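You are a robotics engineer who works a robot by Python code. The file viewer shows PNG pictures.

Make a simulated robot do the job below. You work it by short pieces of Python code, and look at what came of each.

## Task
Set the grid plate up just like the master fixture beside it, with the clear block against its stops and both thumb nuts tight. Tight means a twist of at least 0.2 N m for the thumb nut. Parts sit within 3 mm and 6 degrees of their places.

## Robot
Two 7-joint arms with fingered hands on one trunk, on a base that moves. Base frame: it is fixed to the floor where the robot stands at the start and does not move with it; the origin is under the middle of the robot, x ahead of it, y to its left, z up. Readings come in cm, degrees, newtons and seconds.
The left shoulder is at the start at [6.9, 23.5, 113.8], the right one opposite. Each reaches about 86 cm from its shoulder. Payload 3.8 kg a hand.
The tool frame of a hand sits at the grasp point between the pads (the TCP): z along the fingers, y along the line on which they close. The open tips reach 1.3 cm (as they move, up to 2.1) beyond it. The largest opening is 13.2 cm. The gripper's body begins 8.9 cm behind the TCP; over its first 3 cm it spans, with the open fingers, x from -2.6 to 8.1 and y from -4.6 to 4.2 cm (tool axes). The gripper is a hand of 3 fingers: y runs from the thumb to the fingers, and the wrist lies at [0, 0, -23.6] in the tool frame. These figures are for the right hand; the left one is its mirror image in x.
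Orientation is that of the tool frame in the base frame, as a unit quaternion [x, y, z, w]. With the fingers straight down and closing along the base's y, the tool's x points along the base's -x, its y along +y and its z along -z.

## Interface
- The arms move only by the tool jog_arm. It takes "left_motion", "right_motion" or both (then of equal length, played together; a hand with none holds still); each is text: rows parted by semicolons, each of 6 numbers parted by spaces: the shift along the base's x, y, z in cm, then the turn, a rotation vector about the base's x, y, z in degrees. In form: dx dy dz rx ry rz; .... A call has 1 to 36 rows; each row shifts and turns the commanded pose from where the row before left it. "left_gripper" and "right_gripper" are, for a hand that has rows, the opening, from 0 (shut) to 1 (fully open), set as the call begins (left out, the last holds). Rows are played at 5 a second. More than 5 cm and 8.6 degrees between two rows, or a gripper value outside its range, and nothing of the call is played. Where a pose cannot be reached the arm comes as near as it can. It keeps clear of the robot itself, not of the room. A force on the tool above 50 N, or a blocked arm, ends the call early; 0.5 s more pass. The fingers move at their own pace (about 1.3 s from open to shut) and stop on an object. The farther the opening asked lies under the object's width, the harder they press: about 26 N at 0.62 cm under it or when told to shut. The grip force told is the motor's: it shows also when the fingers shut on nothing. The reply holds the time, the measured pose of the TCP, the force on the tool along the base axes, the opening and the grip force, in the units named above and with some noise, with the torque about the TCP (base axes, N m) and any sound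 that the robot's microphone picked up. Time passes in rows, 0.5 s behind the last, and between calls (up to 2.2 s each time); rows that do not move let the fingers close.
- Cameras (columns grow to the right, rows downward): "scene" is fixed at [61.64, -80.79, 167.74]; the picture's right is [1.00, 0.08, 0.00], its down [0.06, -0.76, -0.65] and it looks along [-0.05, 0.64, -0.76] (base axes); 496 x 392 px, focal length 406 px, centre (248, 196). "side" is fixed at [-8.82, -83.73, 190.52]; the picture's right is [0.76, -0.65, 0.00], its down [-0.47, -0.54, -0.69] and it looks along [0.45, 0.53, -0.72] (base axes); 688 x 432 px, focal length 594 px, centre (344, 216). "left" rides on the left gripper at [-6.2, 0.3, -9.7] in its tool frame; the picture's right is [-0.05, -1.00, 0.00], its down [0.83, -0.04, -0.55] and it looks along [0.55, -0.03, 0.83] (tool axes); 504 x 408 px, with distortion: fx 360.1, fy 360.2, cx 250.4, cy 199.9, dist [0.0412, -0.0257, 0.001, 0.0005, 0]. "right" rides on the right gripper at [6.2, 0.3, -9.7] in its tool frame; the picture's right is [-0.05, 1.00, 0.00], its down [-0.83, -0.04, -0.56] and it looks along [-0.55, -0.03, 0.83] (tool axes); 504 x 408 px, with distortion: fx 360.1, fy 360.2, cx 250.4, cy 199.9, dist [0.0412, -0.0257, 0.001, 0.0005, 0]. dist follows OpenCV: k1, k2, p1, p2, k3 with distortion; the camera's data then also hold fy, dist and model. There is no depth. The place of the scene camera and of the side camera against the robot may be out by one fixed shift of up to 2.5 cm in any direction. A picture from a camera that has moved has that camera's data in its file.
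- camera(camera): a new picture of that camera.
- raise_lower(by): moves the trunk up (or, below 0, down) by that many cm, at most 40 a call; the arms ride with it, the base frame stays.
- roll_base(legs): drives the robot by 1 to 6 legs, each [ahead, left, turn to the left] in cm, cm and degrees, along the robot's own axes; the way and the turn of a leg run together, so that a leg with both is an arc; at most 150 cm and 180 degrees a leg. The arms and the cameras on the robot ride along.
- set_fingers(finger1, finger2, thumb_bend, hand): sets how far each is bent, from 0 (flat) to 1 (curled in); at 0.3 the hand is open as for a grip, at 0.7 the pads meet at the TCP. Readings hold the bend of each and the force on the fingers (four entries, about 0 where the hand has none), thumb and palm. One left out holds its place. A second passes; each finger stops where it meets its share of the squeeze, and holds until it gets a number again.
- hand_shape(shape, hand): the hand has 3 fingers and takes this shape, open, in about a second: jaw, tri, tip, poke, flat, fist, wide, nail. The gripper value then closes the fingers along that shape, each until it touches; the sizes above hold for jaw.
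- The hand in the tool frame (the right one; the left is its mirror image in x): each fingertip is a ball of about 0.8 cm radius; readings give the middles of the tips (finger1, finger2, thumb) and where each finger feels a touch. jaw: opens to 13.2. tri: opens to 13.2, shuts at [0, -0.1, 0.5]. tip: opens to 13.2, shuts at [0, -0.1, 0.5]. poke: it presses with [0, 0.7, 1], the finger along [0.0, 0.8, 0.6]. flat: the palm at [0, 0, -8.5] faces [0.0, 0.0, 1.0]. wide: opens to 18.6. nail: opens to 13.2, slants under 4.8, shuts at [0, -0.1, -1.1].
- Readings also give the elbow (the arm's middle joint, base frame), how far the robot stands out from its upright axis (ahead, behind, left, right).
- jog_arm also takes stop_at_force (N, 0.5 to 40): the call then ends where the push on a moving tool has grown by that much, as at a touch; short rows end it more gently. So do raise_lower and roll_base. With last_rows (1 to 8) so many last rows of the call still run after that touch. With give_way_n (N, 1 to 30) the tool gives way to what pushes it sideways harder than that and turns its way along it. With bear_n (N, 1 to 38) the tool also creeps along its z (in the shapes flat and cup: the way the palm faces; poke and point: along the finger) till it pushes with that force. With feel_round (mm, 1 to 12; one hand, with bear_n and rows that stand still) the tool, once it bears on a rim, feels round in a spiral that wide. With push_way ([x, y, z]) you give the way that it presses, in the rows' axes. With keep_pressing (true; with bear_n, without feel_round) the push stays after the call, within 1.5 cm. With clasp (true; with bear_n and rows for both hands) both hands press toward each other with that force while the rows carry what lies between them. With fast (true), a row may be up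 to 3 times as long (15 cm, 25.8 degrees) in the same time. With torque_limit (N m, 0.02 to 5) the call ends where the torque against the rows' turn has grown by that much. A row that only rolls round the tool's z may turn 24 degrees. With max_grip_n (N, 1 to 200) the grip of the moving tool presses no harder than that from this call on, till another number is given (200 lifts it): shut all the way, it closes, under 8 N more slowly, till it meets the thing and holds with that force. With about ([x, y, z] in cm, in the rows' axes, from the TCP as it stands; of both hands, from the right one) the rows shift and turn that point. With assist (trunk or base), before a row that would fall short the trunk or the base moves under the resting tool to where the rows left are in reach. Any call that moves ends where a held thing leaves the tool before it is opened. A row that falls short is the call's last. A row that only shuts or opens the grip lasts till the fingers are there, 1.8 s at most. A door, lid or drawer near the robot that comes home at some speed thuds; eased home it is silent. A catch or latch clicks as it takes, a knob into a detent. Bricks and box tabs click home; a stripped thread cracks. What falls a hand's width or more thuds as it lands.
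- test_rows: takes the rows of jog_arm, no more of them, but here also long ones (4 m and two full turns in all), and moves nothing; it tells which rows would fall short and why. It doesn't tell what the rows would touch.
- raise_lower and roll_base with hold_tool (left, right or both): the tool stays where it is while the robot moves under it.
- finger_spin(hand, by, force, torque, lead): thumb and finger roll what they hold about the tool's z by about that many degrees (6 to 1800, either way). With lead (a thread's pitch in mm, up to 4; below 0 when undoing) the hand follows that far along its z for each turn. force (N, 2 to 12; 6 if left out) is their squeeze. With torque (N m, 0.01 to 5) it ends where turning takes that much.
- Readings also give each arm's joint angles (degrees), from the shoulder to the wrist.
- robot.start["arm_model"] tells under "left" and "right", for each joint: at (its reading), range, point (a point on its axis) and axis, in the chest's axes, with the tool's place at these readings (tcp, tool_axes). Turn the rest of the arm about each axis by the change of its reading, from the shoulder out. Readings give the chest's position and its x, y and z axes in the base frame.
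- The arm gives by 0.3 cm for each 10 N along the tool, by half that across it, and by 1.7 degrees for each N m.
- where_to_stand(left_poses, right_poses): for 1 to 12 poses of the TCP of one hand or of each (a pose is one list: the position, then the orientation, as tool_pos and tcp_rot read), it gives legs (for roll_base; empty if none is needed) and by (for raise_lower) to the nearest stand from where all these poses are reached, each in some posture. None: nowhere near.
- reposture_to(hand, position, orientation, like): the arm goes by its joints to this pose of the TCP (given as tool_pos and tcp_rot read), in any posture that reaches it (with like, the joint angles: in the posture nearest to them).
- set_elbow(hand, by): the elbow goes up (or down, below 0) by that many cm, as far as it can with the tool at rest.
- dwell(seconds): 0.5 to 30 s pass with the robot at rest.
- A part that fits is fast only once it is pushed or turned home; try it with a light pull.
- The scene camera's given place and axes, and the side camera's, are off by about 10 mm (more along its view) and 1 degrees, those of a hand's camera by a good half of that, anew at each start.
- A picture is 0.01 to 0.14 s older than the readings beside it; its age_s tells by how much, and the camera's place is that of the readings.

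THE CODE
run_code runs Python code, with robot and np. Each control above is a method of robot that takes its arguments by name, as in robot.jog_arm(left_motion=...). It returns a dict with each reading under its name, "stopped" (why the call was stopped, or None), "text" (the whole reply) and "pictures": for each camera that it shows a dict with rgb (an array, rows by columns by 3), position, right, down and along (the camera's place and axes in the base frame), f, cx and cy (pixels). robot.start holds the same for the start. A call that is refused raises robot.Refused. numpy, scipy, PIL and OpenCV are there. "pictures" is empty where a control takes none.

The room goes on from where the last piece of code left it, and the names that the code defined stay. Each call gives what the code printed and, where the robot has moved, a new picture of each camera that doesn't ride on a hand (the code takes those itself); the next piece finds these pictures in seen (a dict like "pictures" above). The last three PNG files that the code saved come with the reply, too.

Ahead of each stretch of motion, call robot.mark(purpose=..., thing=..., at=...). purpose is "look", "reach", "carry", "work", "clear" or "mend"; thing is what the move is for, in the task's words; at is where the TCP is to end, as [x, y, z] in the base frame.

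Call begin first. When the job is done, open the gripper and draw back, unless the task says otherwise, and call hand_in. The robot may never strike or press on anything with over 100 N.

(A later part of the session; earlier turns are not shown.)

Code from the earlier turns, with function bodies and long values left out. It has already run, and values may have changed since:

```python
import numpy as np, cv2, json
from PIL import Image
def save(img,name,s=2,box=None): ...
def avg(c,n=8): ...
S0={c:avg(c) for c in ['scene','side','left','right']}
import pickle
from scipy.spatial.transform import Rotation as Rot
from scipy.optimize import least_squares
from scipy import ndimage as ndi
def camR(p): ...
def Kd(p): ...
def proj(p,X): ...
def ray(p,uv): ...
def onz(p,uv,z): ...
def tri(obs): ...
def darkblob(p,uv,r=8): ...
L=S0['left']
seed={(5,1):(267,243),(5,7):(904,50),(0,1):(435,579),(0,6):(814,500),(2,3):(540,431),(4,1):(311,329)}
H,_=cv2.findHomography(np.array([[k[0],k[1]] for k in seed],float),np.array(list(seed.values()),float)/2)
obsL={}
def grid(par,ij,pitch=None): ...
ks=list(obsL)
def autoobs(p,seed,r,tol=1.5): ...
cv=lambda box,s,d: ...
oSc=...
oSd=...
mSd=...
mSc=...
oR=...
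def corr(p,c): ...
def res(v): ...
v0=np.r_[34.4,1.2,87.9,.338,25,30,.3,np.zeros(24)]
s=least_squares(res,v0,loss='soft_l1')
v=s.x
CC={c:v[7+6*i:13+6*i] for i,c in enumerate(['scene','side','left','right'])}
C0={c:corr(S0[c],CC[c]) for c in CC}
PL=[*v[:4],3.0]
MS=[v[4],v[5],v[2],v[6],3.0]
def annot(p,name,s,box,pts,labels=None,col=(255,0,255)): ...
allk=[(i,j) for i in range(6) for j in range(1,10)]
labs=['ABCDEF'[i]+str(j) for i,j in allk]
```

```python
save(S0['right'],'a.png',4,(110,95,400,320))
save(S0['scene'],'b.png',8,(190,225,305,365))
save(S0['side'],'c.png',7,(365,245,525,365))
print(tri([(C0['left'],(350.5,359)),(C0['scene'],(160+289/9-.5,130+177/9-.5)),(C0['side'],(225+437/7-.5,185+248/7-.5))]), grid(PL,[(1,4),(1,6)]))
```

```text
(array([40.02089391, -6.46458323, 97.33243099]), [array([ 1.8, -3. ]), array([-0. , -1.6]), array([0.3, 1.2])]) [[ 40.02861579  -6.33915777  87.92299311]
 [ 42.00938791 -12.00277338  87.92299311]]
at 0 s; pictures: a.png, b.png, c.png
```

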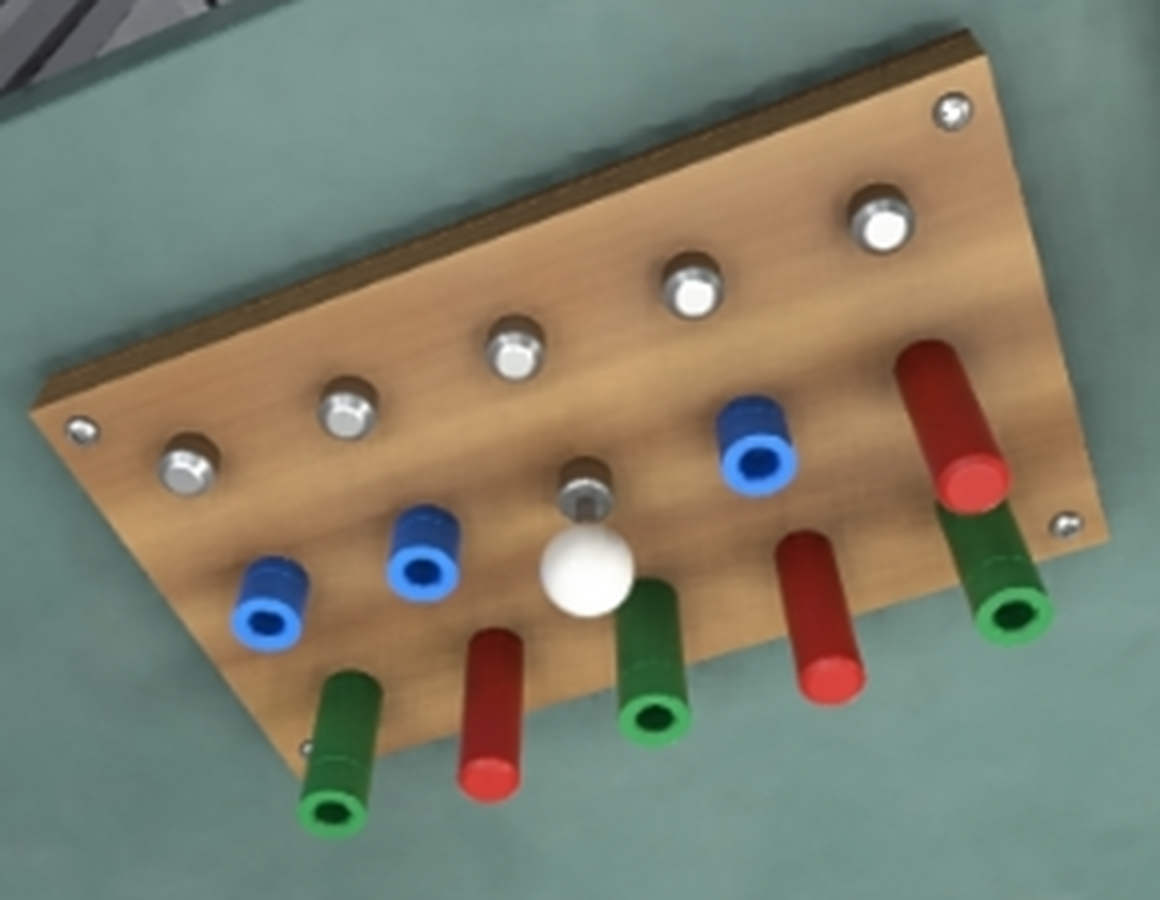

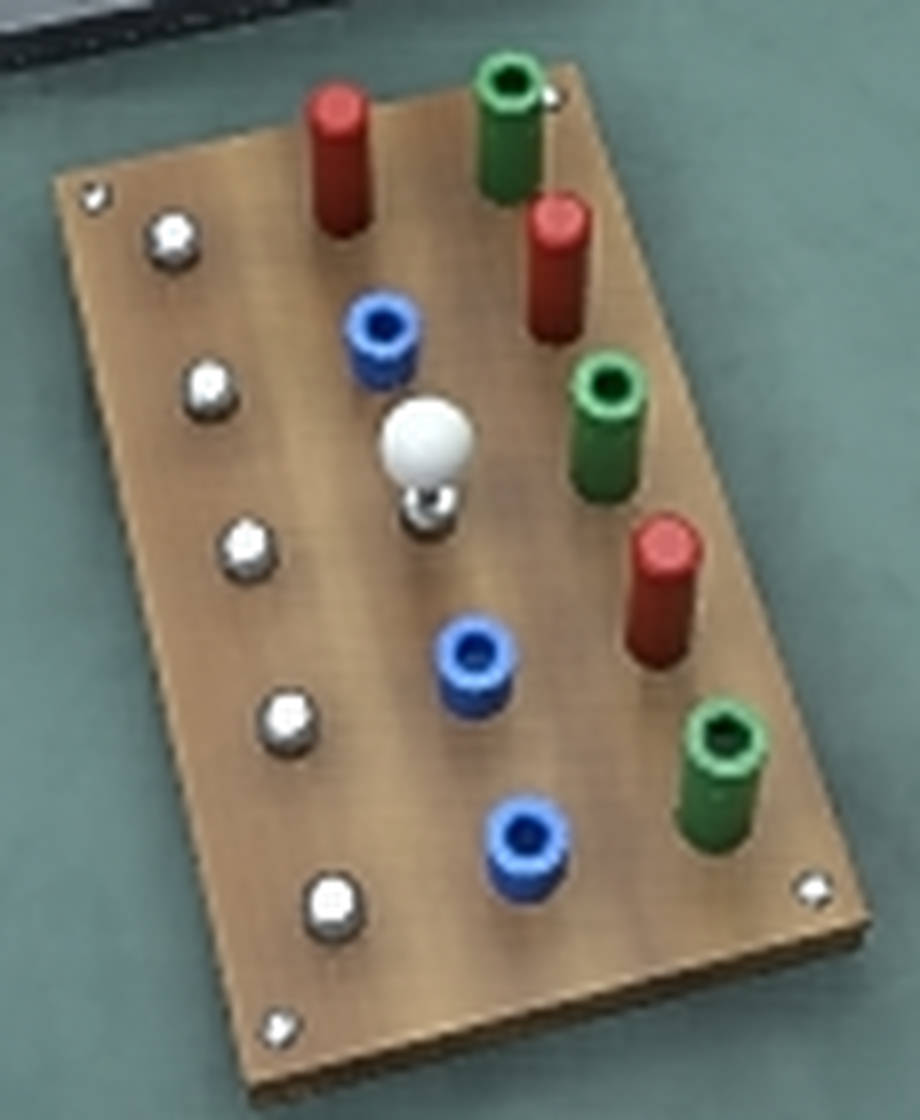

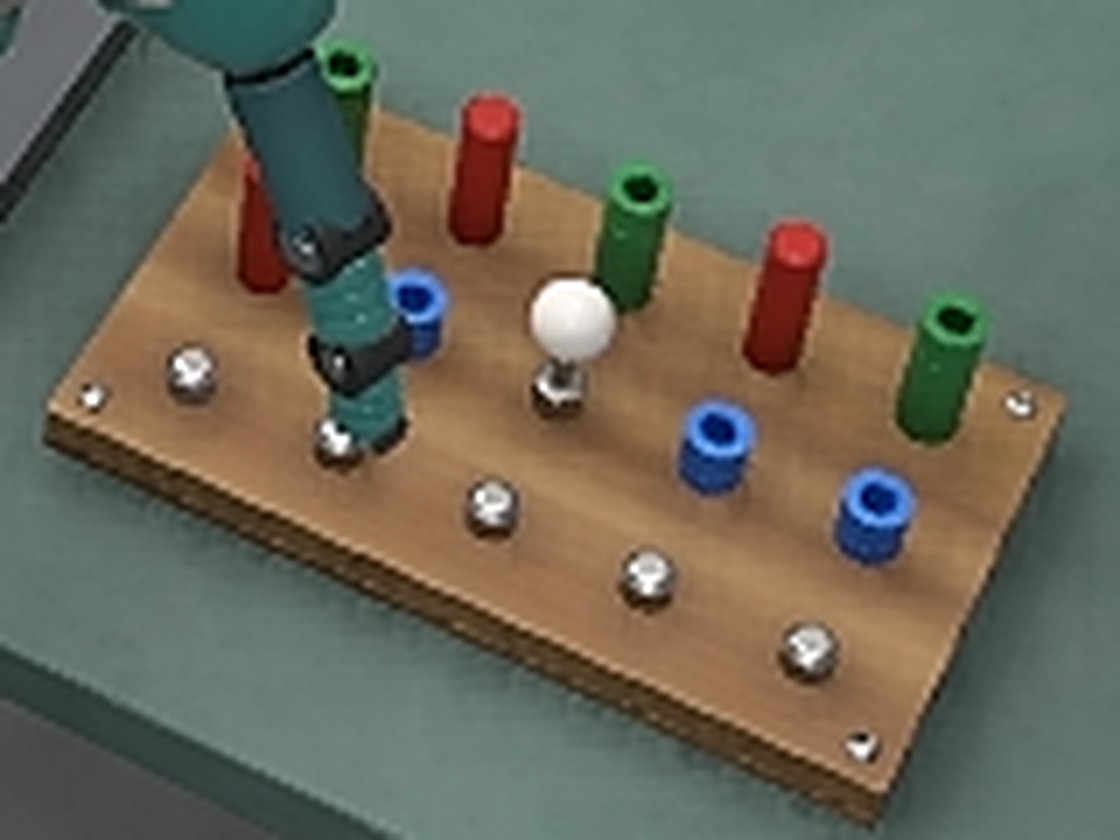

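```python
tR=cv((110,95),4,dict(s1=(883,229),s2=(693,297),s3=(514,359),s4=(346,420),s5=(185,477),r1=(974,483),b2=(759,464),ball=(587,570),b4=(423,572),b5=(267,623),g1=(1015,616),r2=(832,680),g3=(654,719),r4=(489,780),g5=(332,813),c1=(952,111),c2=(1067,524),c3=(81,430)))
tS=cv((190,225),8,dict(s1=(173,233),s2=(209,381),s3=(246,542),s4=(288,714),s5=(332,898),r1=(338,108),b2=(383,324),ball=(427,441),b4=(475,652),b5=(527,836),g1=(510,80),r2=(559,217),g3=(610,384),r4=(666,544),g5=(726,736),c1=(94,197),c2=(551,96),c3=(279,1027)))
tD=cv((365,245),7,dict(s1=(192,366),s3=(493,501),s4=(650,571),s5=(811,645),b2=(413,297),ball=(573,320),b4=(718,430),b5=(877,498),g1=(344,65),r2=(491,117),g3=(640,188),r4=(797,243),g5=(954,320),c1=(92,396),c3=(862,745)))
names=list(tR)
def res2(v):
    r=[res(v[:31])]
    cs={c:corr(S0[c],v[7+6*i:13+6*i]) for i,c in enumerate(['scene','side','left','right'])}
    X=v[31:].reshape(-1,3)
    for c,o in [('right',tR),('scene',tS),('side',tD)]:
        idx=[i for i,n in enumerate(names) if n in o]
        r.append((proj(cs[c],X[idx])-np.array([o[names[i]] for i in idx])).ravel()/0.35)
    return np.concatenate(r)
X0=np.array([tri([(C0['right'],tR[n]),(C0['scene'],tS[n])])[0] for n in names])
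s=least_squares(res2,np.r_[v[:31],X0.ravel()],loss='soft_l1'); v=s.x; print(v[:7],np.degrees(v[[3,6]]),np.std(s.fun))
for i in range(4): print(v[7+6*i:10+6*i].round(2),np.degrees(v[10+6*i:13+6*i]).round(2))
CC={c:v[7+6*i:13+6*i] for i,c in enumerate(['scene','side','left','right'])}
C0={c:corr(S0[c],CC[c]) for c in CC}
PL=[*v[:4],3.0]; MS=[v[4],v[5],v[2],v[6],3.0]
T=dict(zip(names,v[31:].reshape(-1,3)))
for n in names: print(n,T[n].round(2))
def dia(p,X,px): return px*((X-p['position'])@p['along'])/p['f']
R_=C0['right']
print('dia: s',dia(R_,T['s3'],59/4),'b',dia(R_,T['b4'],73/4),'bh',dia(R_,T['b4'],37/4),'r',dia(R_,T['r2'],66/4),'g',dia(R_,T['g3'],71/4),'ball',dia(R_,T['ball'],93/4))
print('hole',dia(C0['left'],grid(PL,[(5,4)])[0],39/2))
# other things
print('nut1',tri([(C0['scene'],(150+966/9-.5,55+657/9-.5)),(C0['side'],(120+852/5-.5,120+288/5-.5))]))
print('table',tri([(C0['scene'],(160+223/9-.5,130+945/9-.5)),(C0['side'],(225+838/7-.5,185+841/7-.5))]))
```

```text
[34.2400334   1.14003136 87.94314839  0.33675957 24.20416151 35.78486797
  0.33828076] [19.29490214 19.38206008] 0.4133899101532103
[-1.2  -0.37  0.94] [-0.21  0.03  0.07]
[-0.31 -0.75  0.98] [ 0.74 -0.05  0.3 ]
[-0.1  -0.09 -0.01] [ 0.    0.18 -0.08]
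[ 0.16  0.14 -0.06] [ 0.   -0.3   0.02]
s1 [ 48.   -32.22  88.82]
s2 [ 49.66 -36.93  88.88]
s3 [ 51.28 -41.65  88.85]
s4 [ 52.97 -46.34  88.84]
s5 [ 54.61 -51.05  88.86]
r1 [ 52.72 -30.5   93.19]
b2 [ 54.37 -35.24  89.77]
ball [ 56.03 -39.97  91.92]
b4 [ 57.67 -44.67  89.74]
b5 [ 59.34 -49.39  89.75]
g1 [ 57.44 -28.86  92.77]
r2 [ 59.09 -33.59  93.2 ]
g3 [ 60.73 -38.33  92.79]
r4 [ 62.38 -43.03  93.26]
g5 [ 64.05 -47.76  92.76]
c1 [ 45.39 -30.58  87.89]
c2 [ 58.49 -25.93  87.75]
c3 [ 53.57 -53.96  87.91]
dia: s 1.5556876489463956 b 2.073053522287017 bh 1.0507257578715017 r 1.7647926100794569 g 1.9672949774781077 ball 2.456154973082357
hole 1.0868658982250952
nut1 (array([55.51147428, 14.39042021, 87.28696573]), [array([ 0. , -0.1]), array([0. , 0.1])])
table (array([ 40.22276678, -25.52657569,  85.9934163 ]), [array([-0.,  0.]), array([-0., -0.])])
at 0 s; pictures: none, as the robot has not moved
```

```python
ST=dict(robot.start); LOG=[]; PICS=[]
def upd(r):
    for k,x in r.items():
        if k!='pictures': ST[k]=x
    LOG.append({k:x for k,x in r.items() if k!='pictures'}); return r
def pos(h): return np.array(ST[h+'_tool_pos'],float)
def rot(h): return Rot.from_quat(ST[h+'_tcp_rot'])
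def Y(yaw): return Rot.from_euler('z',yaw,degrees=True)*Rot.from_quat([0,1,0,0])
def yawof(h):
    m=rot(h).as_matrix(); return np.degrees(np.arctan2(-m[0,1],m[1,1]))
def show(r,h='right',full=False):
    if full: print(r['text']); return
    m=rot(h).as_matrix()
    print('t',r.get('t'),'stop',r['stopped'],'|',h,'pos',r[h+'_tool_pos'],'yaw %.1f'%yawof(h),'z',m[:,2].round(3),'F',r[h+'_contact_force'],'T',r[h+'_torque'],'w',r[h+'_gripper_width'],'g',r[h+'_grip_force'])
    print('   tips',r[h+'_fingertips'],'ff',r[h+'_finger forces'])
    known=('t:','left_','right_','trunk','robot x','stands','chest')
    ex=[l for l in r['text'].split('\n') if not l.startswith(known) or 'touch' in l or 'mean' in l]
    if ex: print('   ',ex)
def curve(pts,rad=3.0):
    pts=[np.array(p,float) for p in pts]; out=[pts[0]]
    for i in range(1,len(pts)-1):
        a,b,c=pts[i-1:i+2]; la,lc=np.linalg.norm(a-b),np.linalg.norm(c-b)
        if la<1e-6 or lc<1e-6: continue
        rr=rad[i-1] if hasattr(rad,'__len__') else rad
        p=b+(a-b)/la*min(rr,la*(.5 if i>1 else .9)); q=b+(c-b)/lc*min(rr,lc*(.5 if i<len(pts)-2 else .9))
        for t in np.linspace(0,1,12): out.append((1-t)**2*p+2*t*(1-t)*b+t*t*q)
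    out.append(pts[-1]); return np.array(out)
def mkrows(h,way,R1=None,step=3.5,n=None,rad=3.0,rspan=(0,1),p0=None,R0=None,astep=7.5):
    p0=pos(h) if p0 is None else p0; R0=rot(h) if R0 is None else R0
    c=curve([p0]+list(way),rad); sl=np.r_[0,np.cumsum(np.linalg.norm(np.diff(c,axis=0),axis=1))]
    rv=np.zeros(3) if R1 is None else (R1*R0.inv()).as_rotvec(degrees=True)
    def prof(n):
        w=np.minimum(1,np.minimum(np.arange(1,n+1),np.arange(n,0,-1))/3.0); return np.r_[0,np.cumsum(w)/w.sum()]
    def build(n):
        u=prof(n); Pp=np.array([np.interp(u*sl[-1],sl,c[:,k]) for k in range(3)]).T
        ur=np.clip((u-rspan[0])/(rspan[1]-rspan[0]),0,1)
        return np.c_[np.diff(Pp,axis=0),np.diff(ur)[:,None]*rv]
    if n is None:
        for n in range(1,37):
            rows=build(n)
            if np.linalg.norm(rows[:,:3],axis=1).max()<=step and np.linalg.norm(rows[:,3:],axis=1).max()<=astep: break
    return build(n)
def txt(rows): return '; '.join(' '.join('%.3f'%x for x in r) for r in rows)
def jog(h,rows,grip=None,quiet=False,**kw):
    a={h+'_motion':txt(rows)}
    if grip is not None: a[h+'_gripper']=float(grip)
    r=upd(robot.jog_arm(**a,**kw))
    if not quiet: show(r,h)
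    return r
def go(h,way,R1=None,grip=None,step=3.5,rad=3.0,rspan=(0,1),n=None,**kw):
    return jog(h,mkrows(h,way,R1,step,n,rad,rspan),grip,**kw)
def snap(c,n=4):
    p=avg(c,n)
    if c in('left','right'): p['tcp']=pos(c); p['R']=rot(c); p['tips']=np.array(ST[c+'_fingertips']); 
    p['cam']=c; p['t']=ST['t']; PICS.append(p); return p
for c in ('left','right'):
    S0[c]['tcp']=pos(c); S0[c]['R']=rot(c); S0[c]['cam']=c
YAW=-25.7
rl=mkrows('left',[[50,5,106],[46,29,108]],Y(10),n=14,rad=6)
rr=mkrows('right',[[T['b2'][0],T['b2'][1],98]],Y(YAW),n=14)
print(robot.test_rows(left_motion=txt(rl),right_motion=txt(rr))['text'])
robot.mark(purpose='look',thing='master fixture',at=[46,29,108])
r=upd(robot.jog_arm(left_motion=txt(rl),right_motion=txt(rr),right_gripper=0.33))
show(r,full=True); print(r['pictures'].keys())
pl1=snap('left'); pr1=snap('right')
save(pl1,'a.png',2.4); save(pr1,'b.png',2.4)
```

```text
every row is in reach
left fingertips at the last pose, as now bent (base frame): [[46.0, 36.6, 107.6], [43.6, 36.2, 107.6], [47.4, 21.7, 107.7]]
right fingertips at the last pose, as now bent (base frame): [[56.3, -28.0, 97.4], [58.5, -29.1, 97.4], [51.0, -42.0, 97.5]]
t: 3.3
left_tool_pos: [45.89, 29.2, 108.12]
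left_tcp_rot: [-0.085, 0.996, 0.001, 0.0]
left_contact_force: [-0.8, 0.0, -0.3]
left_torque: [0.0, 0.01, -0.04]
left_gripper_width: 13.21
left_grip_force: 0.1
left_shape: jaw
left_bend: [0.3, 0.3, 0.3]
left_finger forces: [0.0, 0.0, 0.0, 0.1, 0.0, 0.0]
left_fingertips: [[-1.17, 7.44, 0.49], [1.25, 7.37, 0.46], [0.0, -7.59, 0.38]]
left_joint angles: [109.1, 83.2, -62.8, 103.0, -71.3, 104.9, -31.6]
left_elbow: [25.24, 48.58, 123.13]
right_tool_pos: [54.13, -35.11, 97.92]
right_tcp_rot: [0.226, 0.974, -0.002, -0.001]
right_contact_force: [1.2, -0.7, 0.5]
right_torque: [-0.01, 0.01, -0.02]
right_gripper_width: 4.32
right_grip_force: 0.0
right_shape: jaw
right_bend: [0.57, 0.57, 0.57]
right_finger forces: [0.0, 0.0, 0.0, 0.1, 0.1, 0.0]
right_fingertips: [[1.19, 2.88, 0.55], [-1.21, 2.91, 0.56], [0.0, -3.13, 0.39]]
right_joint angles: [-43.6, 147.0, 51.9, 73.7, -52.9, 74.8, 134.0]
right_elbow: [25.79, -42.02, 127.88]
left joints allow a turn about the tool's z of: [140.0, -200.0]
right joints allow a turn about the tool's z of: [30.0, -310.0]
trunk travel left (down, up): [-42.5, 5.7]
robot x, y, heading: [-0.23, -0.26, -0.1]
stands out: [59.0, 28.0, 55.5, 49.6]
chest position: [2.06, -0.03, 113.18]
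chest axes: [[0.9423, 0.0, -0.3348], [0.0, 1.0, 0.0], [0.3348, -0.0001, 0.9423]]
dict_keys([])
at 3 s; pictures: scene, side, a.png, b.png
```

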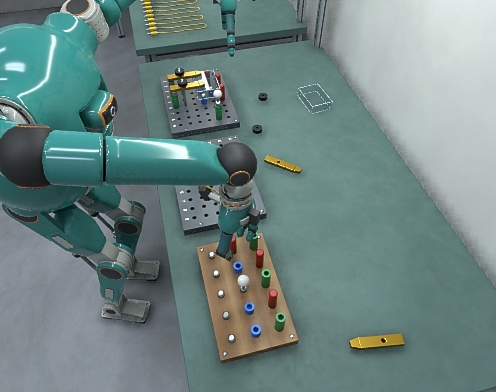

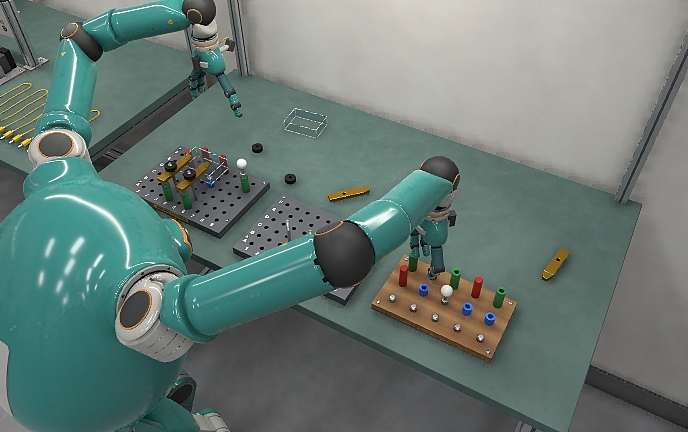

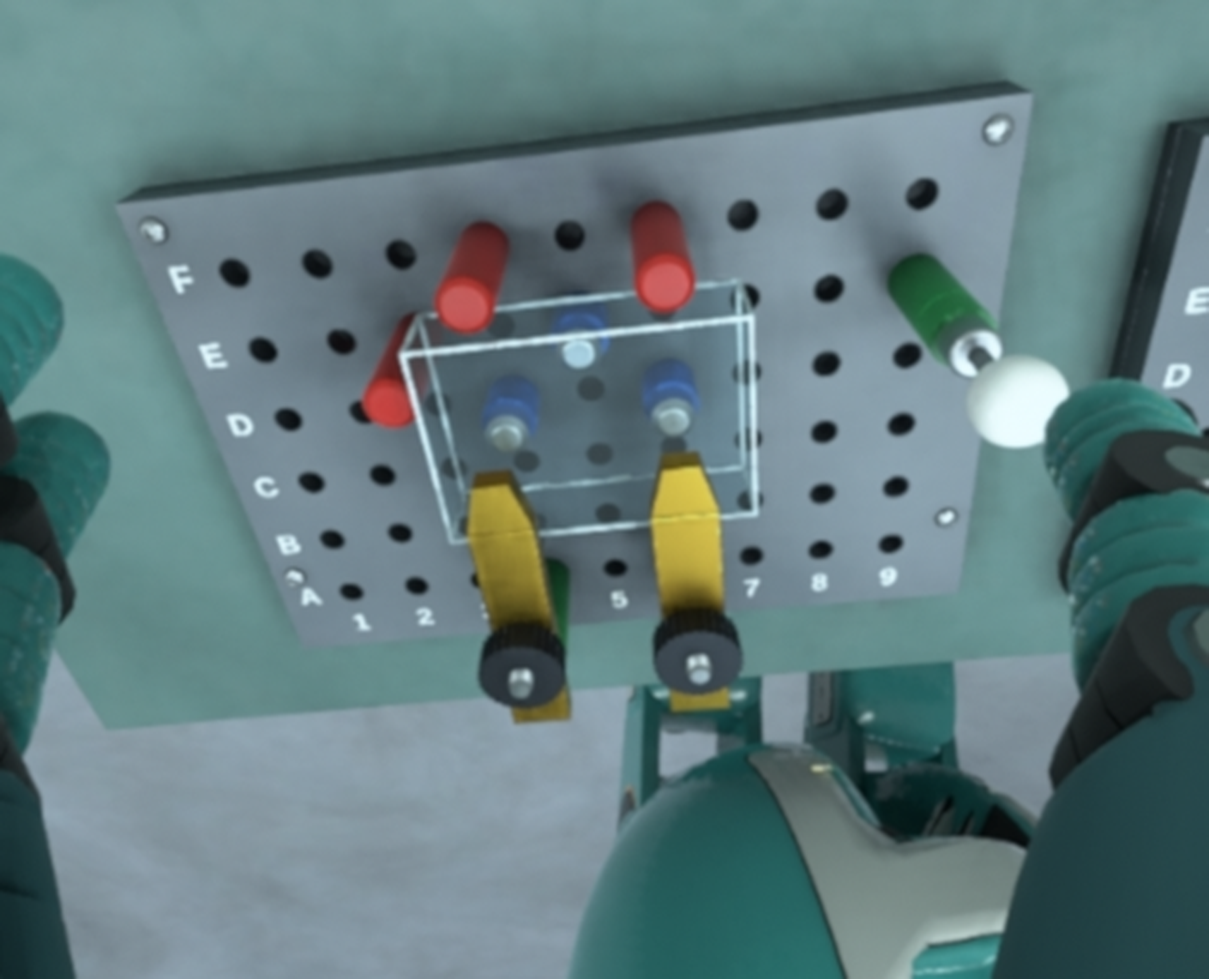

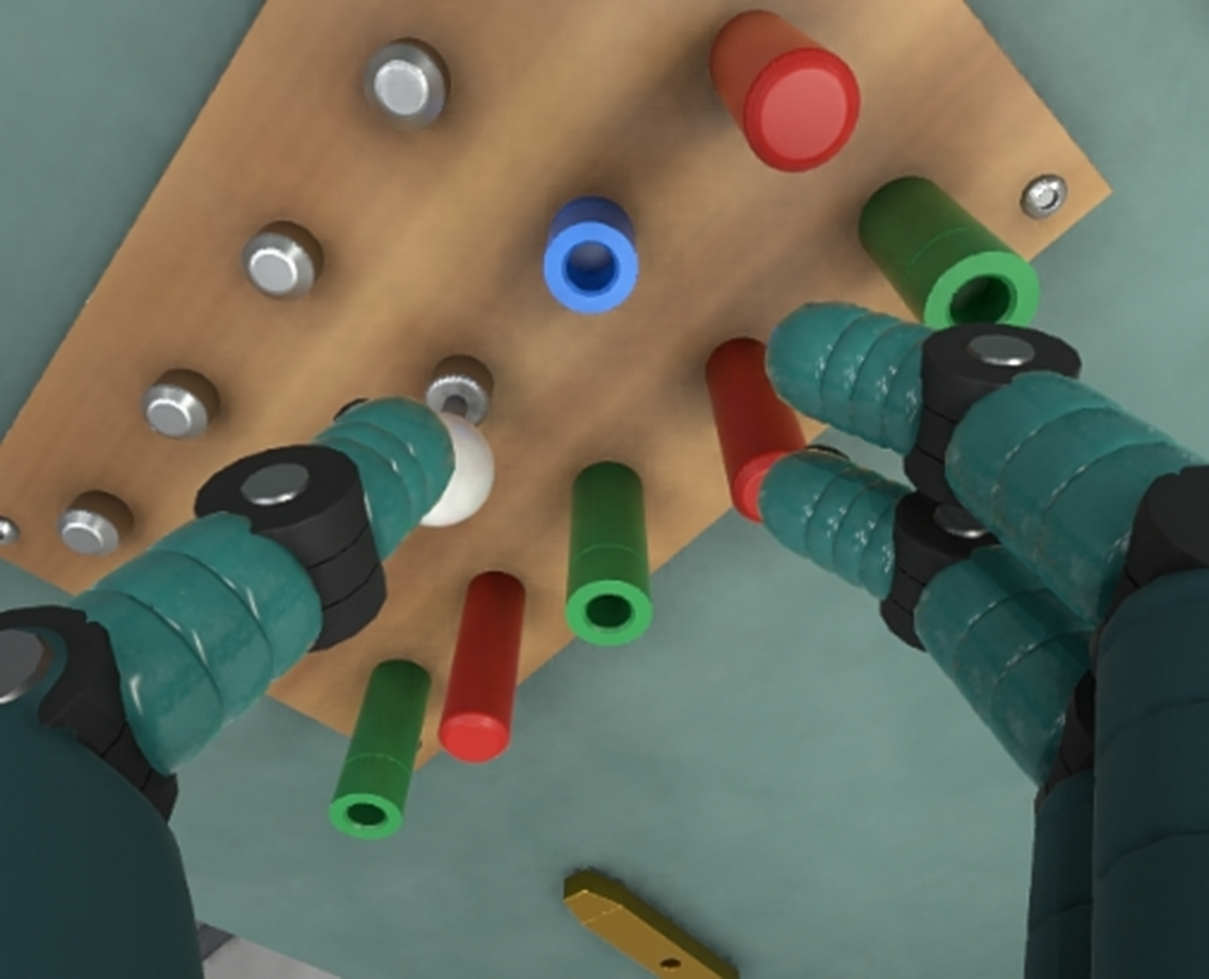

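```python
for i in range(4):
    p=robot.camera(camera='right')['pictures']['right']; print(p['position'],p['along'],p['right'])
def totool(p):
    Ri=p['R'].inv(); q=dict(p); q['position']=Ri.apply(p['position']-p['tcp'])
    for k in ['right','down','along']: q[k]=Ri.apply(p[k])
    return q
for p in [S0['right'],pr1,S0['left'],pl1]:
    q=totool(p); print(q['position'].round(2),q['right'].round(4),q['along'].round(4))
def onplane(p,uv,n,d):
    v=ray(p,uv); n=np.array(n,float); t=(d-p['position']@n)/(v@n); return p['position']+v*t[:,None]
q=totool(pr1)
print(onplane(q,np.array([(1002,349)])/2.4,[1,0,0],2.1),onplane(q,np.array([(275,484),(15,660)])/2.4,[1,0,0],0.95))
from PIL import ImageDraw
def drawsph(p,name,s,box,cs,rs):
    im=Image.fromarray(p['rgb']).crop(box); im=im.resize((int(im.width*s),int(im.height*s)),Image.BICUBIC); d=ImageDraw.Draw(im)
    for c,r_ in zip(cs,rs):
        c=np.array(c,float); w=c-p['position']; D=np.linalg.norm(w); w/=D; e1=np.cross(w,[0.3,0.2,1]); e1/=np.linalg.norm(e1); e2=np.cross(w,e1)
        t=np.linspace(0,2*np.pi,60); X=c-w*r_**2/D+r_*np.sqrt(1-(r_/D)**2)*(np.cos(t)[:,None]*e1+np.sin(t)[:,None]*e2)
        uv=(proj(p,X)+.5-box[:2])*s
        for u in uv: d.ellipse([u[0]-1,u[1]-1,u[0]+1,u[1]+1],fill=(255,0,255))
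    im.save(name)
drawsph(q,'a.png',4,(110,70,410,270),pr1['tips'],[.8]*3)
annot(pr1,'b.png',2.4,(0,0,504,408),np.array([T[n] for n in names]),names)
sd=avg('side'); save(sd,'c.png',8,(385,190,485,300))
```

```text
[ 48.55 -32.15 107.62] [ 0.4818 -0.2708 -0.8334] [ 0.4834  0.8754 -0.005 ]
[ 48.55 -32.15 107.62] [ 0.4818 -0.2708 -0.8334] [ 0.4834  0.8754 -0.005 ]
[ 48.55 -32.15 107.62] [ 0.4818 -0.2708 -0.8334] [ 0.4834  0.8754 -0.005 ]
[ 48.55 -32.15 107.62] [ 0.4818 -0.2708 -0.8334] [ 0.4834  0.8754 -0.005 ]
[ 6.45  0.42 -9.61] [-5.250e-02  9.986e-01 -4.000e-04] [-0.5554 -0.0288  0.8311]
[ 6.32  0.16 -9.69] [-4.850e-02  9.988e-01  6.000e-04] [-0.5527 -0.0273  0.833 ]
[-6.29  0.45 -9.72] [-0.0527 -0.9986 -0.002 ] [ 0.5541 -0.0308  0.832 ]
[-6.16  0.33 -9.65] [-0.0531 -0.9986 -0.0025] [ 0.5524 -0.0314  0.833 ]
[[ 2.1         4.27083404 -1.09353844]] [[ 0.95       -3.85865679 -1.40956401]
 [ 0.95       -5.31555698 -4.10239508]]
at 3 s; pictures: a.png, b.png, c.png
```

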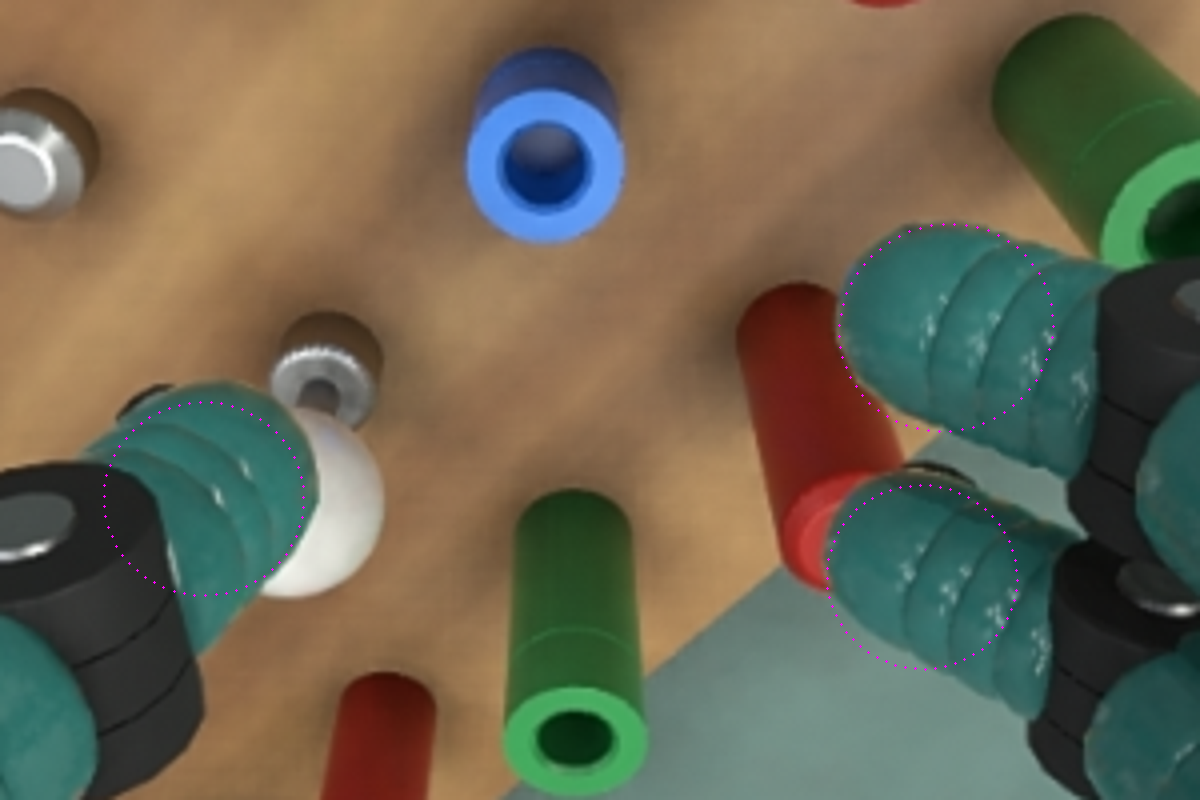

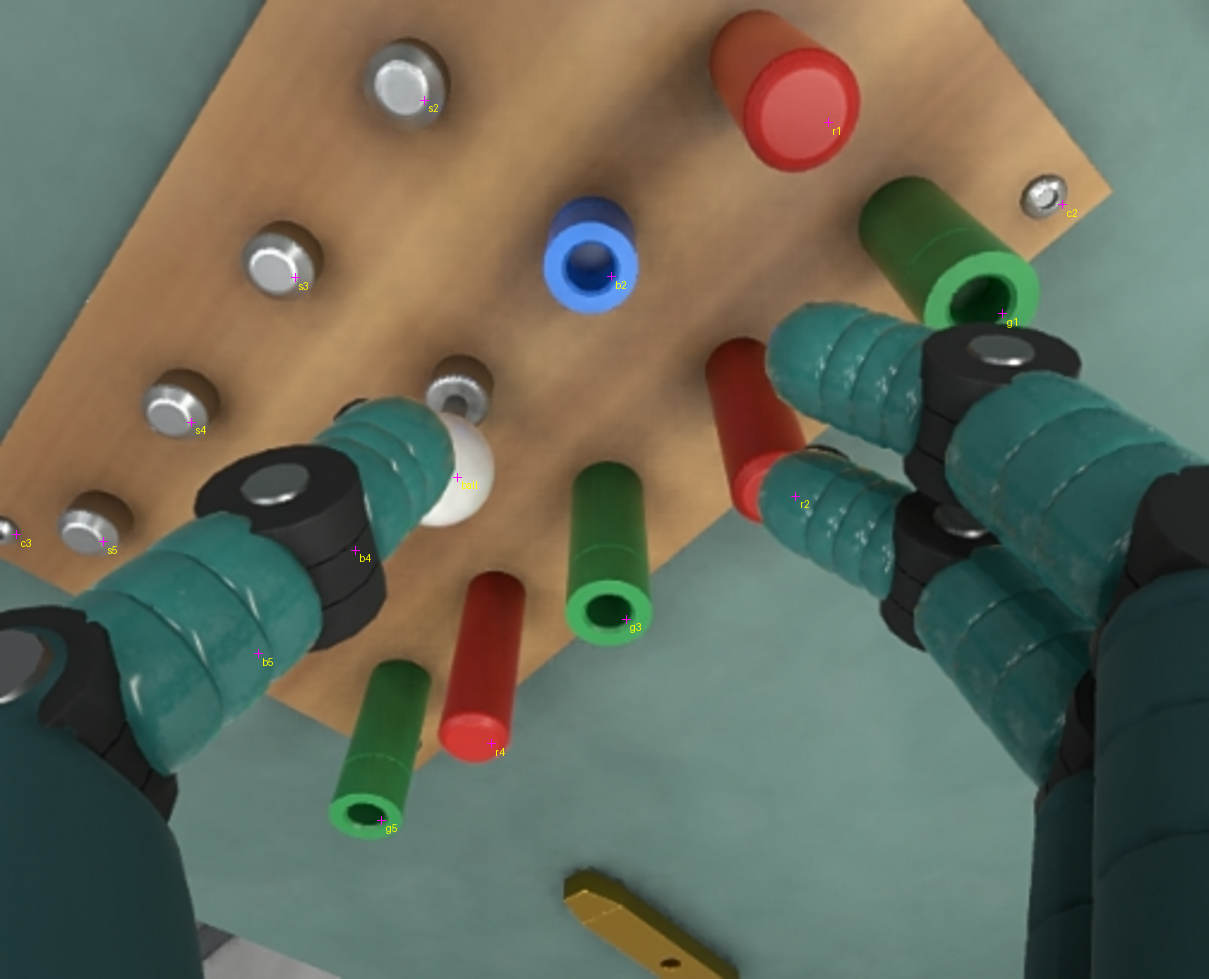

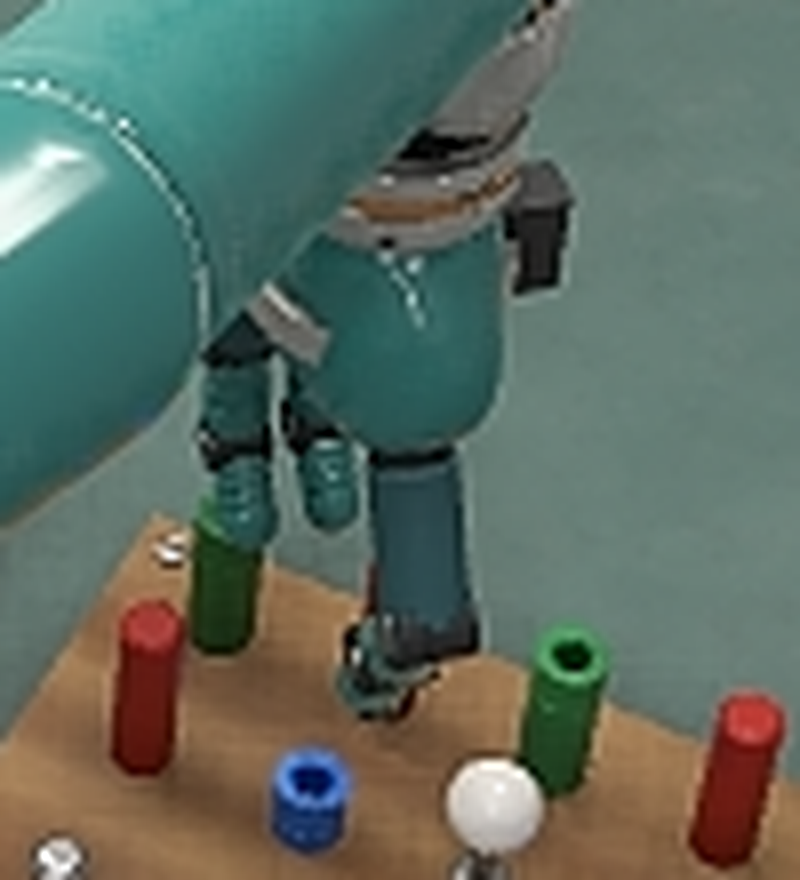

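```python
def circ(c,n,r,N=48,a0=0,a1=2*np.pi,ref=None):
    n=np.array(n,float); n/=np.linalg.norm(n); e1=np.array([1.,0,0]) if ref is None else np.array(ref,float); e1=e1-n*(e1@n); e1/=np.linalg.norm(e1); e2=np.cross(n,e1)
    t=np.linspace(a0,a1,N,endpoint=False)+(a1-a0)/N/2; d=np.cos(t)[:,None]*e1+np.sin(t)[:,None]*e2
    return np.array(c)+r*d,np.array(c)+(r+.02)*d
def sphsil(p,c,r_,N=48):
    c=np.array(c,float); w=c-p['position']; D=np.linalg.norm(w); w/=D
    return circ(c-w*r_**2/D,w,r_*np.sqrt(1-(r_/D)**2),N,ref=p['right'])
def edges(p,X,Xo,w=4,thr=6):
    img=p.get('_f')
    if img is None: img=p['_f']=ndi.gaussian_filter(p['rgb'].astype(float),(0.6,0.6,0))
    u=proj(p,X); nn=proj(p,Xo)-u
    if len(u)>2:
        tg=np.gradient(u,axis=0); n2=np.c_[tg[:,1],-tg[:,0]]; nn=n2*np.sign((n2*nn).sum(1))[:,None]
    nn/=np.linalg.norm(nn,axis=1,keepdims=True)+1e-9
    s=np.arange(-w,w+.01,.25); q=u[:,None,:]+s[None,:,None]*nn[:,None,:]
    pr=np.stack([ndi.map_coordinates(img[...,k],[q[...,1],q[...,0]],order=1,mode='nearest') for k in range(3)],-1)
    g=np.linalg.norm(pr[:,4:]-pr[:,:-4],axis=2); ss=s[2:-2]
    k=(g*np.exp(-.5*(ss/(1.2*w))**2)).argmax(1); off=[]
    for i,kk in enumerate(k):
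        lo,hi=max(kk-4,0),min(kk+5,len(ss)); ww=np.clip(g[i,lo:hi]-.6*g[i,kk],0,None); off.append((ww*ss[lo:hi]).sum()/(ww.sum()+1e-9))
    off=np.array(off); ok=(g[np.arange(len(k)),k]>thr)&(k>0)&(k<len(ss)-1)&(u[:,0]>w)&(u[:,1]>w)&(u[:,0]<img.shape[1]-w)&(u[:,1]<img.shape[0]-w)
    return u+off[:,None]*nn,nn,ok
def efit(p,model,x0,prior=None,ws=(8,5,3,2.5),mask=None):
    x=np.array(x0,float); x00=x.copy()
    for w in ws:
        E=[edges(p,X,Xo,w) for X,Xo in model(x)]
        e=np.vstack([a[0] for a in E]); nn=np.vstack([a[1] for a in E]); ok=np.concatenate([a[2] for a in E])
        if mask is not None:
            ii=np.clip(e.round().astype(int),0,[503,407]); ok&=~mask[ii[:,1],ii[:,0]]
        def f(x):
            u=proj(p,np.vstack([a[0] for a in model(x)])); r=((u-e)*nn).sum(1)[ok]/.4
            return r if prior is None else np.r_[r,(x-x00)/prior]
        s=least_squares(f,x,loss='cauchy',f_scale=max(1,w/2.5),x_scale='jac'); x=s.x
    r=s.fun[:ok.sum()]*.4
    return x,dict(n=int(ok.sum()),inl=int((abs(r)<.8).sum()),med=round(float(np.median(abs(r))),2),e=e[ok],u=proj(p,np.vstack([a[0] for a in model(x)])))
def drawpts(p,name,s,box,*sets):
    im=Image.fromarray(p['rgb']).crop(box); im=im.resize((int(im.width*s),int(im.height*s)),Image.BICUBIC); d=ImageDraw.Draw(im)
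    for uv,col in zip(sets,[(255,0,255),(255,255,0),(0,255,255),(255,128,0)]):
        for u in (np.array(uv)+.5-np.array(box[:2]))*s: d.ellipse([u[0]-1,u[1]-1,u[0]+1,u[1]+1],fill=col)
    im.save(name)
# individual tops in pr1, at known heights
up=[0,0,1]
o1={}
for n,uv,r_ in [('b2',(591,267),1.0),('r1',(802,109),.9),('g3',(609,612),1.0),('g5',(367,816),1.0),('r4',(475,737),.9),('s2',(401,88),.5),('s3',(274,265),.5),('s4',(171,412),.5),('s5',(85,535),.5)]:
    c=onz(pr1,np.array(uv)/2.4-.3,T[n][2])[0]
    if n[0] in'bg':
        x,I=efit(pr1,lambda x:[circ([x[0],x[1],c[2]],up,x[2])],[c[0],c[1],r_],ws=(3,2.5,2)); c=np.array([x[0],x[1],c[2]]); print(n,x.round(3),I['n'],I['inl'],I['med'])
    o1[n]=proj(pr1,c)[0]; print(n,(c-T[n]).round(2))
o1['c2']=np.array([1045,196])/2.4-.3
# left view of master
mL=autoobs(pl1,{k:(v[0]/2.4,v[1]/2.4) for k,v in {(5,1):(234,273),(5,9):(922,193),(0,1):(351,592),(0,9):(890,544),(0,5):(615,568),(5,5):(569,235)}.items()},11,1.5); print(len(mL))
def mountcorr(p,m,e=np.zeros(6)):
    # m: correction in camera frame, e: pose noise in base
    R=camR(p); return corr(p,np.r_[R.T@m[:3],R.T@m[3:]]+e)
def res3(v):
    pl=[*v[0:4],3.0]; ms=[v[4],v[5],v[2],v[3],3.0]
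    sc=corr(S0['scene'],v[7:13]); sd=corr(S0['side'],v[13:19]); e=v[31:55].reshape(4,6)
    l0=mountcorr(S0['left'],v[19:25],e[0]); l1=mountcorr(pl1,v[19:25],e[1]); r0=mountcorr(S0['right'],v[25:31],e[2]); r1=mountcorr(pr1,v[25:31],e[3])
    r=[]
    for c,o,g in [(sc,oSc,pl),(sd,oSd,pl),(l0,obsL,pl),(r0,oR,pl),(sc,mSc,ms),(sd,mSd,ms),(l1,mL,ms)]:
        k=list(o); r.append((proj(c,grid(g,k))-np.array([o[x] for x in k])).ravel()/0.2)
    X=v[55:].reshape(-1,3)
    for c,o in [(r0,tR),(sc,tS),(sd,tD),(r1,o1)]:
        idx=[i for i,n in enumerate(names) if n in o]
        r.append((proj(c,X[idx])-np.array([o[names[i]] for i in idx])).ravel()/0.35)
    for i,(a,b) in enumerate([(1.5,1),(1.5,1),(.4,.6),(.4,.6)]):
        r.append(v[7+6*i:10+6*i]/a); r.append(np.degrees(v[10+6*i:13+6*i])/b)
    r.append(e[:,:3].ravel()/.08); r.append(np.degrees(e[:,3:]).ravel()/.15); r.append([v[6]])
    return np.concatenate(r)
s=least_squares(res3,np.r_[v[:6],0,v[7:19],np.zeros(36),v[31:]],loss='soft_l1'); v3=s.x; print(v3[:7],np.degrees(v3[3]),np.std(s.fun))
for i in range(8): print(v3[7+6*i:10+6*i].round(2),np.degrees(v3[10+6*i:13+6*i]).round(2))
for n,x in zip(names,v3[55:].reshape(-1,3)): print(n,x.round(2))
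```

```text
b2 [ 54.023 -35.544   1.   ] 48 48 0.06
b2 [-0.35 -0.3   0.  ]
r1 [-0.38 -0.28  0.  ]
g3 [ 60.394 -38.593   0.992] 48 48 0.08
g3 [-0.33 -0.26  0.  ]
g5 [ 63.722 -48.05    0.991] 48 48 0.07
g5 [-0.33 -0.29  0.  ]
r4 [-0.38 -0.21  0.  ]
s2 [-0.4  -0.28  0.  ]
s3 [-0.44 -0.22  0.  ]
s4 [-0.45 -0.24  0.  ]
s5 [-0.38 -0.27  0.  ]
31
[3.39299032e+01 1.06634473e+00 8.79283516e+01 3.38833679e-01
 2.38534430e+01 3.57006763e+01 2.42958288e-18] 19.413739791557543 0.5960213771943452
[-1.33 -0.36  1.  ] [-0.25  0.04  0.18]
[-0.5  -0.84  0.99] [ 0.72 -0.05  0.38]
[0.08 0.26 0.22] [-0.18 -0.01 -0.03]
[ 0.2  -0.08  0.04] [-0.21  0.04 -0.1 ]
[-0.07 -0.02  0.01] [-0.01  0.02  0.01]
[ 0.05  0.02 -0.01] [ 0.01 -0.   -0.01]
[-0.01 -0.05  0.  ] [-0.06 -0.04 -0.04]
[ 0.03  0.04 -0.01] [0.07 0.   0.04]
s1 [ 47.76 -32.24  88.79]
s2 [ 49.4  -36.96  88.88]
s3 [ 51.02 -41.65  88.78]
s4 [ 52.71 -46.35  88.79]
s5 [ 54.42 -51.08  88.81]
r1 [ 52.43 -30.55  93.21]
b2 [ 54.14 -35.29  89.77]
ball [ 55.8  -39.98  91.88]
b4 [ 57.46 -44.69  89.7 ]
b5 [ 59.13 -49.41  89.71]
g1 [ 57.19 -28.88  92.73]
r2 [ 58.85 -33.59  93.16]
g3 [ 60.52 -38.33  92.75]
r4 [ 62.2  -43.01  93.18]
g5 [ 63.86 -47.76  92.74]
c1 [ 45.14 -30.61  87.86]
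c2 [ 58.22 -25.97  87.72]
c3 [ 53.37 -53.99  87.87]
at 3 s; pictures: none, as the robot has not moved
```

```python
S0['right']['tips']=np.array(robot.start['right_fingertips']); S0['left']['tips']=np.array(robot.start['left_fingertips'])
def nominal(h,p):
    q=dict(p); q.pop('_f',None); sx=1 if h=='right' else -1
    q['position']=np.array([6.2*sx,.3,-9.7])
    if h=='right': al=np.array([-0.554,-0.028,0.832]); ri=np.array([-0.0505,0.9987,0.0])
    else: al=np.array([0.5535,-0.031,0.8323]); ri=np.array([-0.053,-0.9986,-0.002])
    al/=np.linalg.norm(al); ri=ri-al*(ri@al); ri/=np.linalg.norm(ri)
    q['along']=al;q['right']=ri;q['down']=np.cross(al,ri); return q
for p,nm in [(S0['right'],'a.png'),(pr1,'b.png')]:
    q=nominal('right',p)
    drawpts(q,nm,2.4 if nm=='a.png' else 4,(0,0,504,408) if nm=='a.png' else (110,70,410,270),*[proj(q,sphsil(q,t,.8)[0]) for t in p['tips']])
print({k:v for k,v in LOG[-1].items() if 'right' in k})
```

```text
{'right_tool_pos': [54.13, -35.11, 97.92], 'right_tcp_rot': [0.226, 0.974, -0.002, -0.001], 'right_contact_force': [1.2, -0.7, 0.5], 'right_torque': [-0.01, 0.01, -0.02], 'right_gripper_width': 4.32, 'right_grip_force': 0.0, 'right_shape': 'jaw', 'right_bend': [0.57, 0.57, 0.57], 'right_finger forces': [0.0, 0.0, 0.0, 0.1, 0.1, 0.0], 'right_fingertips': [[1.19, 2.88, 0.55], [-1.21, 2.91, 0.56], [0.0, -3.13, 0.39]], 'right_joint angles': [-43.6, 147.0, 51.9, 73.7, -52.9, 74.8, 134.0], 'right_elbow': [25.79, -42.02, 127.88], "right joints allow a turn about the tool's z of": [30.0, -310.0]}
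at 3 s; pictures: a.png, b.png
```

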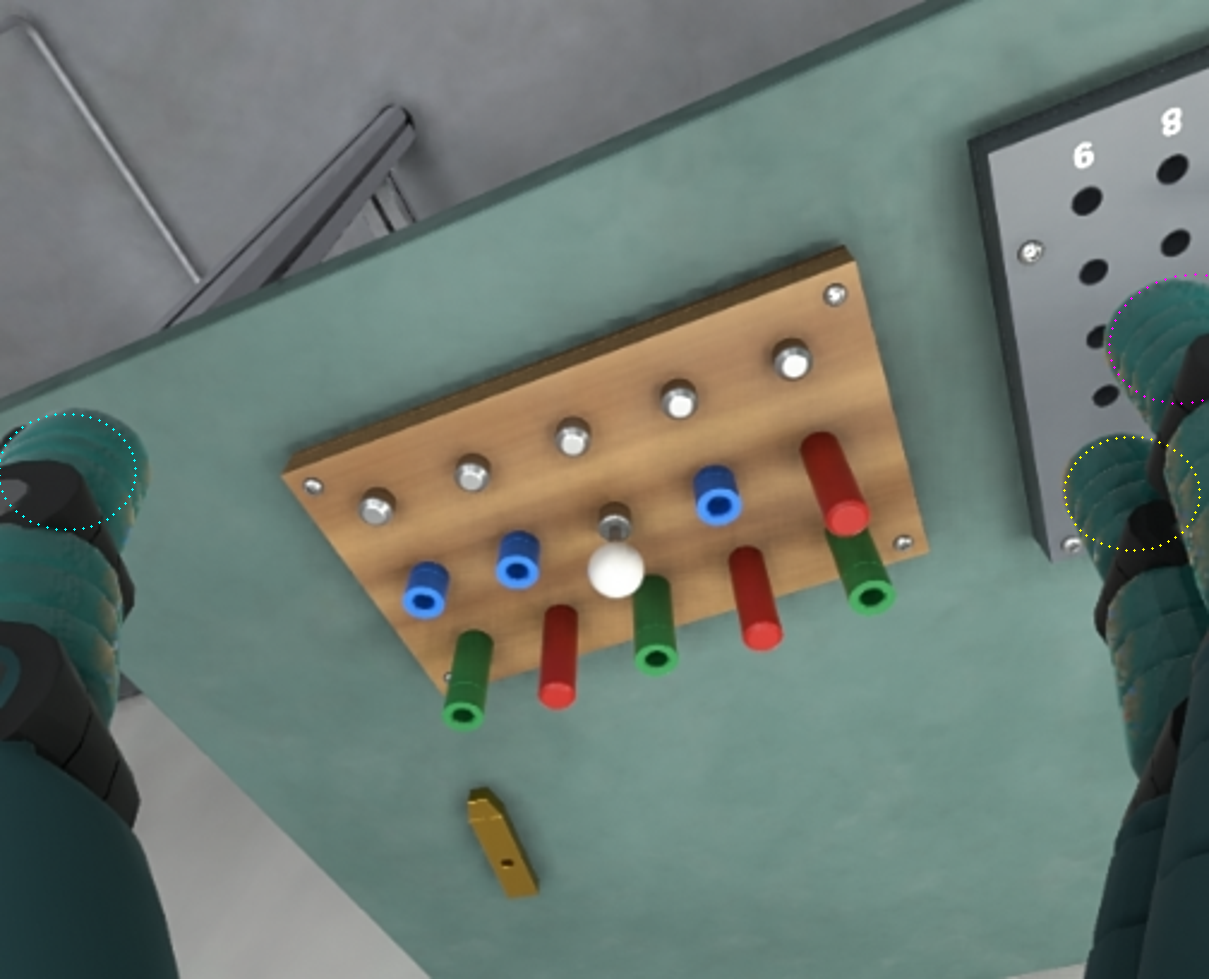

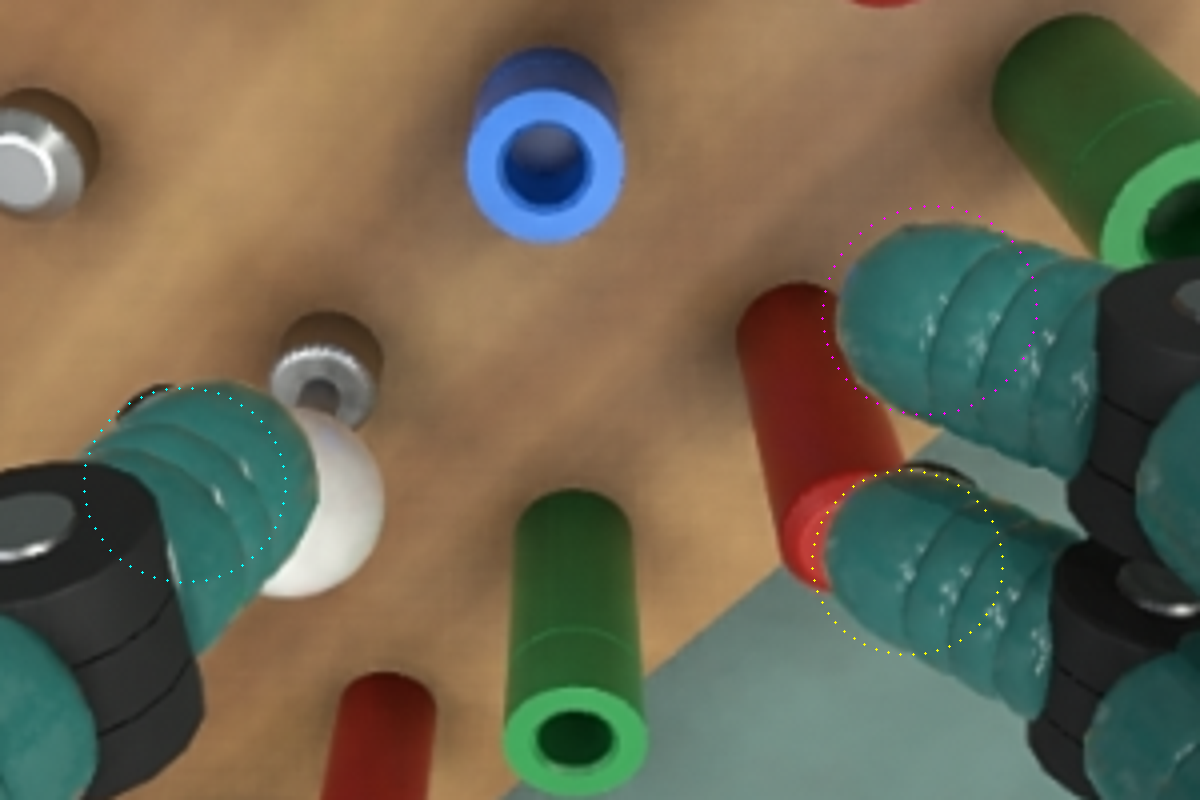

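```python
ZT=87.75
tgt=np.array([53.98,-35.62,ZT+1.75])
robot.mark(purpose='reach',thing='blue post',at=tgt.tolist())
r=go('right',[[tgt[0],tgt[1],95],tgt],grip=0.25,step=1.0,stop_at_force=6)
pr2=snap('right'); save(pr2,'a.png',2.4)
print(pr2['position'],totool(pr2)['position'])
```

```text
t 7.3 stop None | right pos [53.99, -35.68, 89.51] yaw -26.0 z [-0.003 -0.003 -1.   ] F [0.1, 0.1, 0.2] T [0.01, -0.02, 0.04] w 3.3 g 0.0
   tips [[1.2, 2.42, 0.49], [-1.22, 2.33, 0.48], [0.03, -2.47, 0.4]] ff [0.0, 0.1, 0.0, 0.0, 0.0, 0.0]
    ["right joints allow a turn about the tool's z of: [30.0, -310.0]"]
[ 48.48 -32.61  99.29] [ 6.30849836  0.29970051 -9.77478532]
at 7 s; pictures: scene, side, a.png
```

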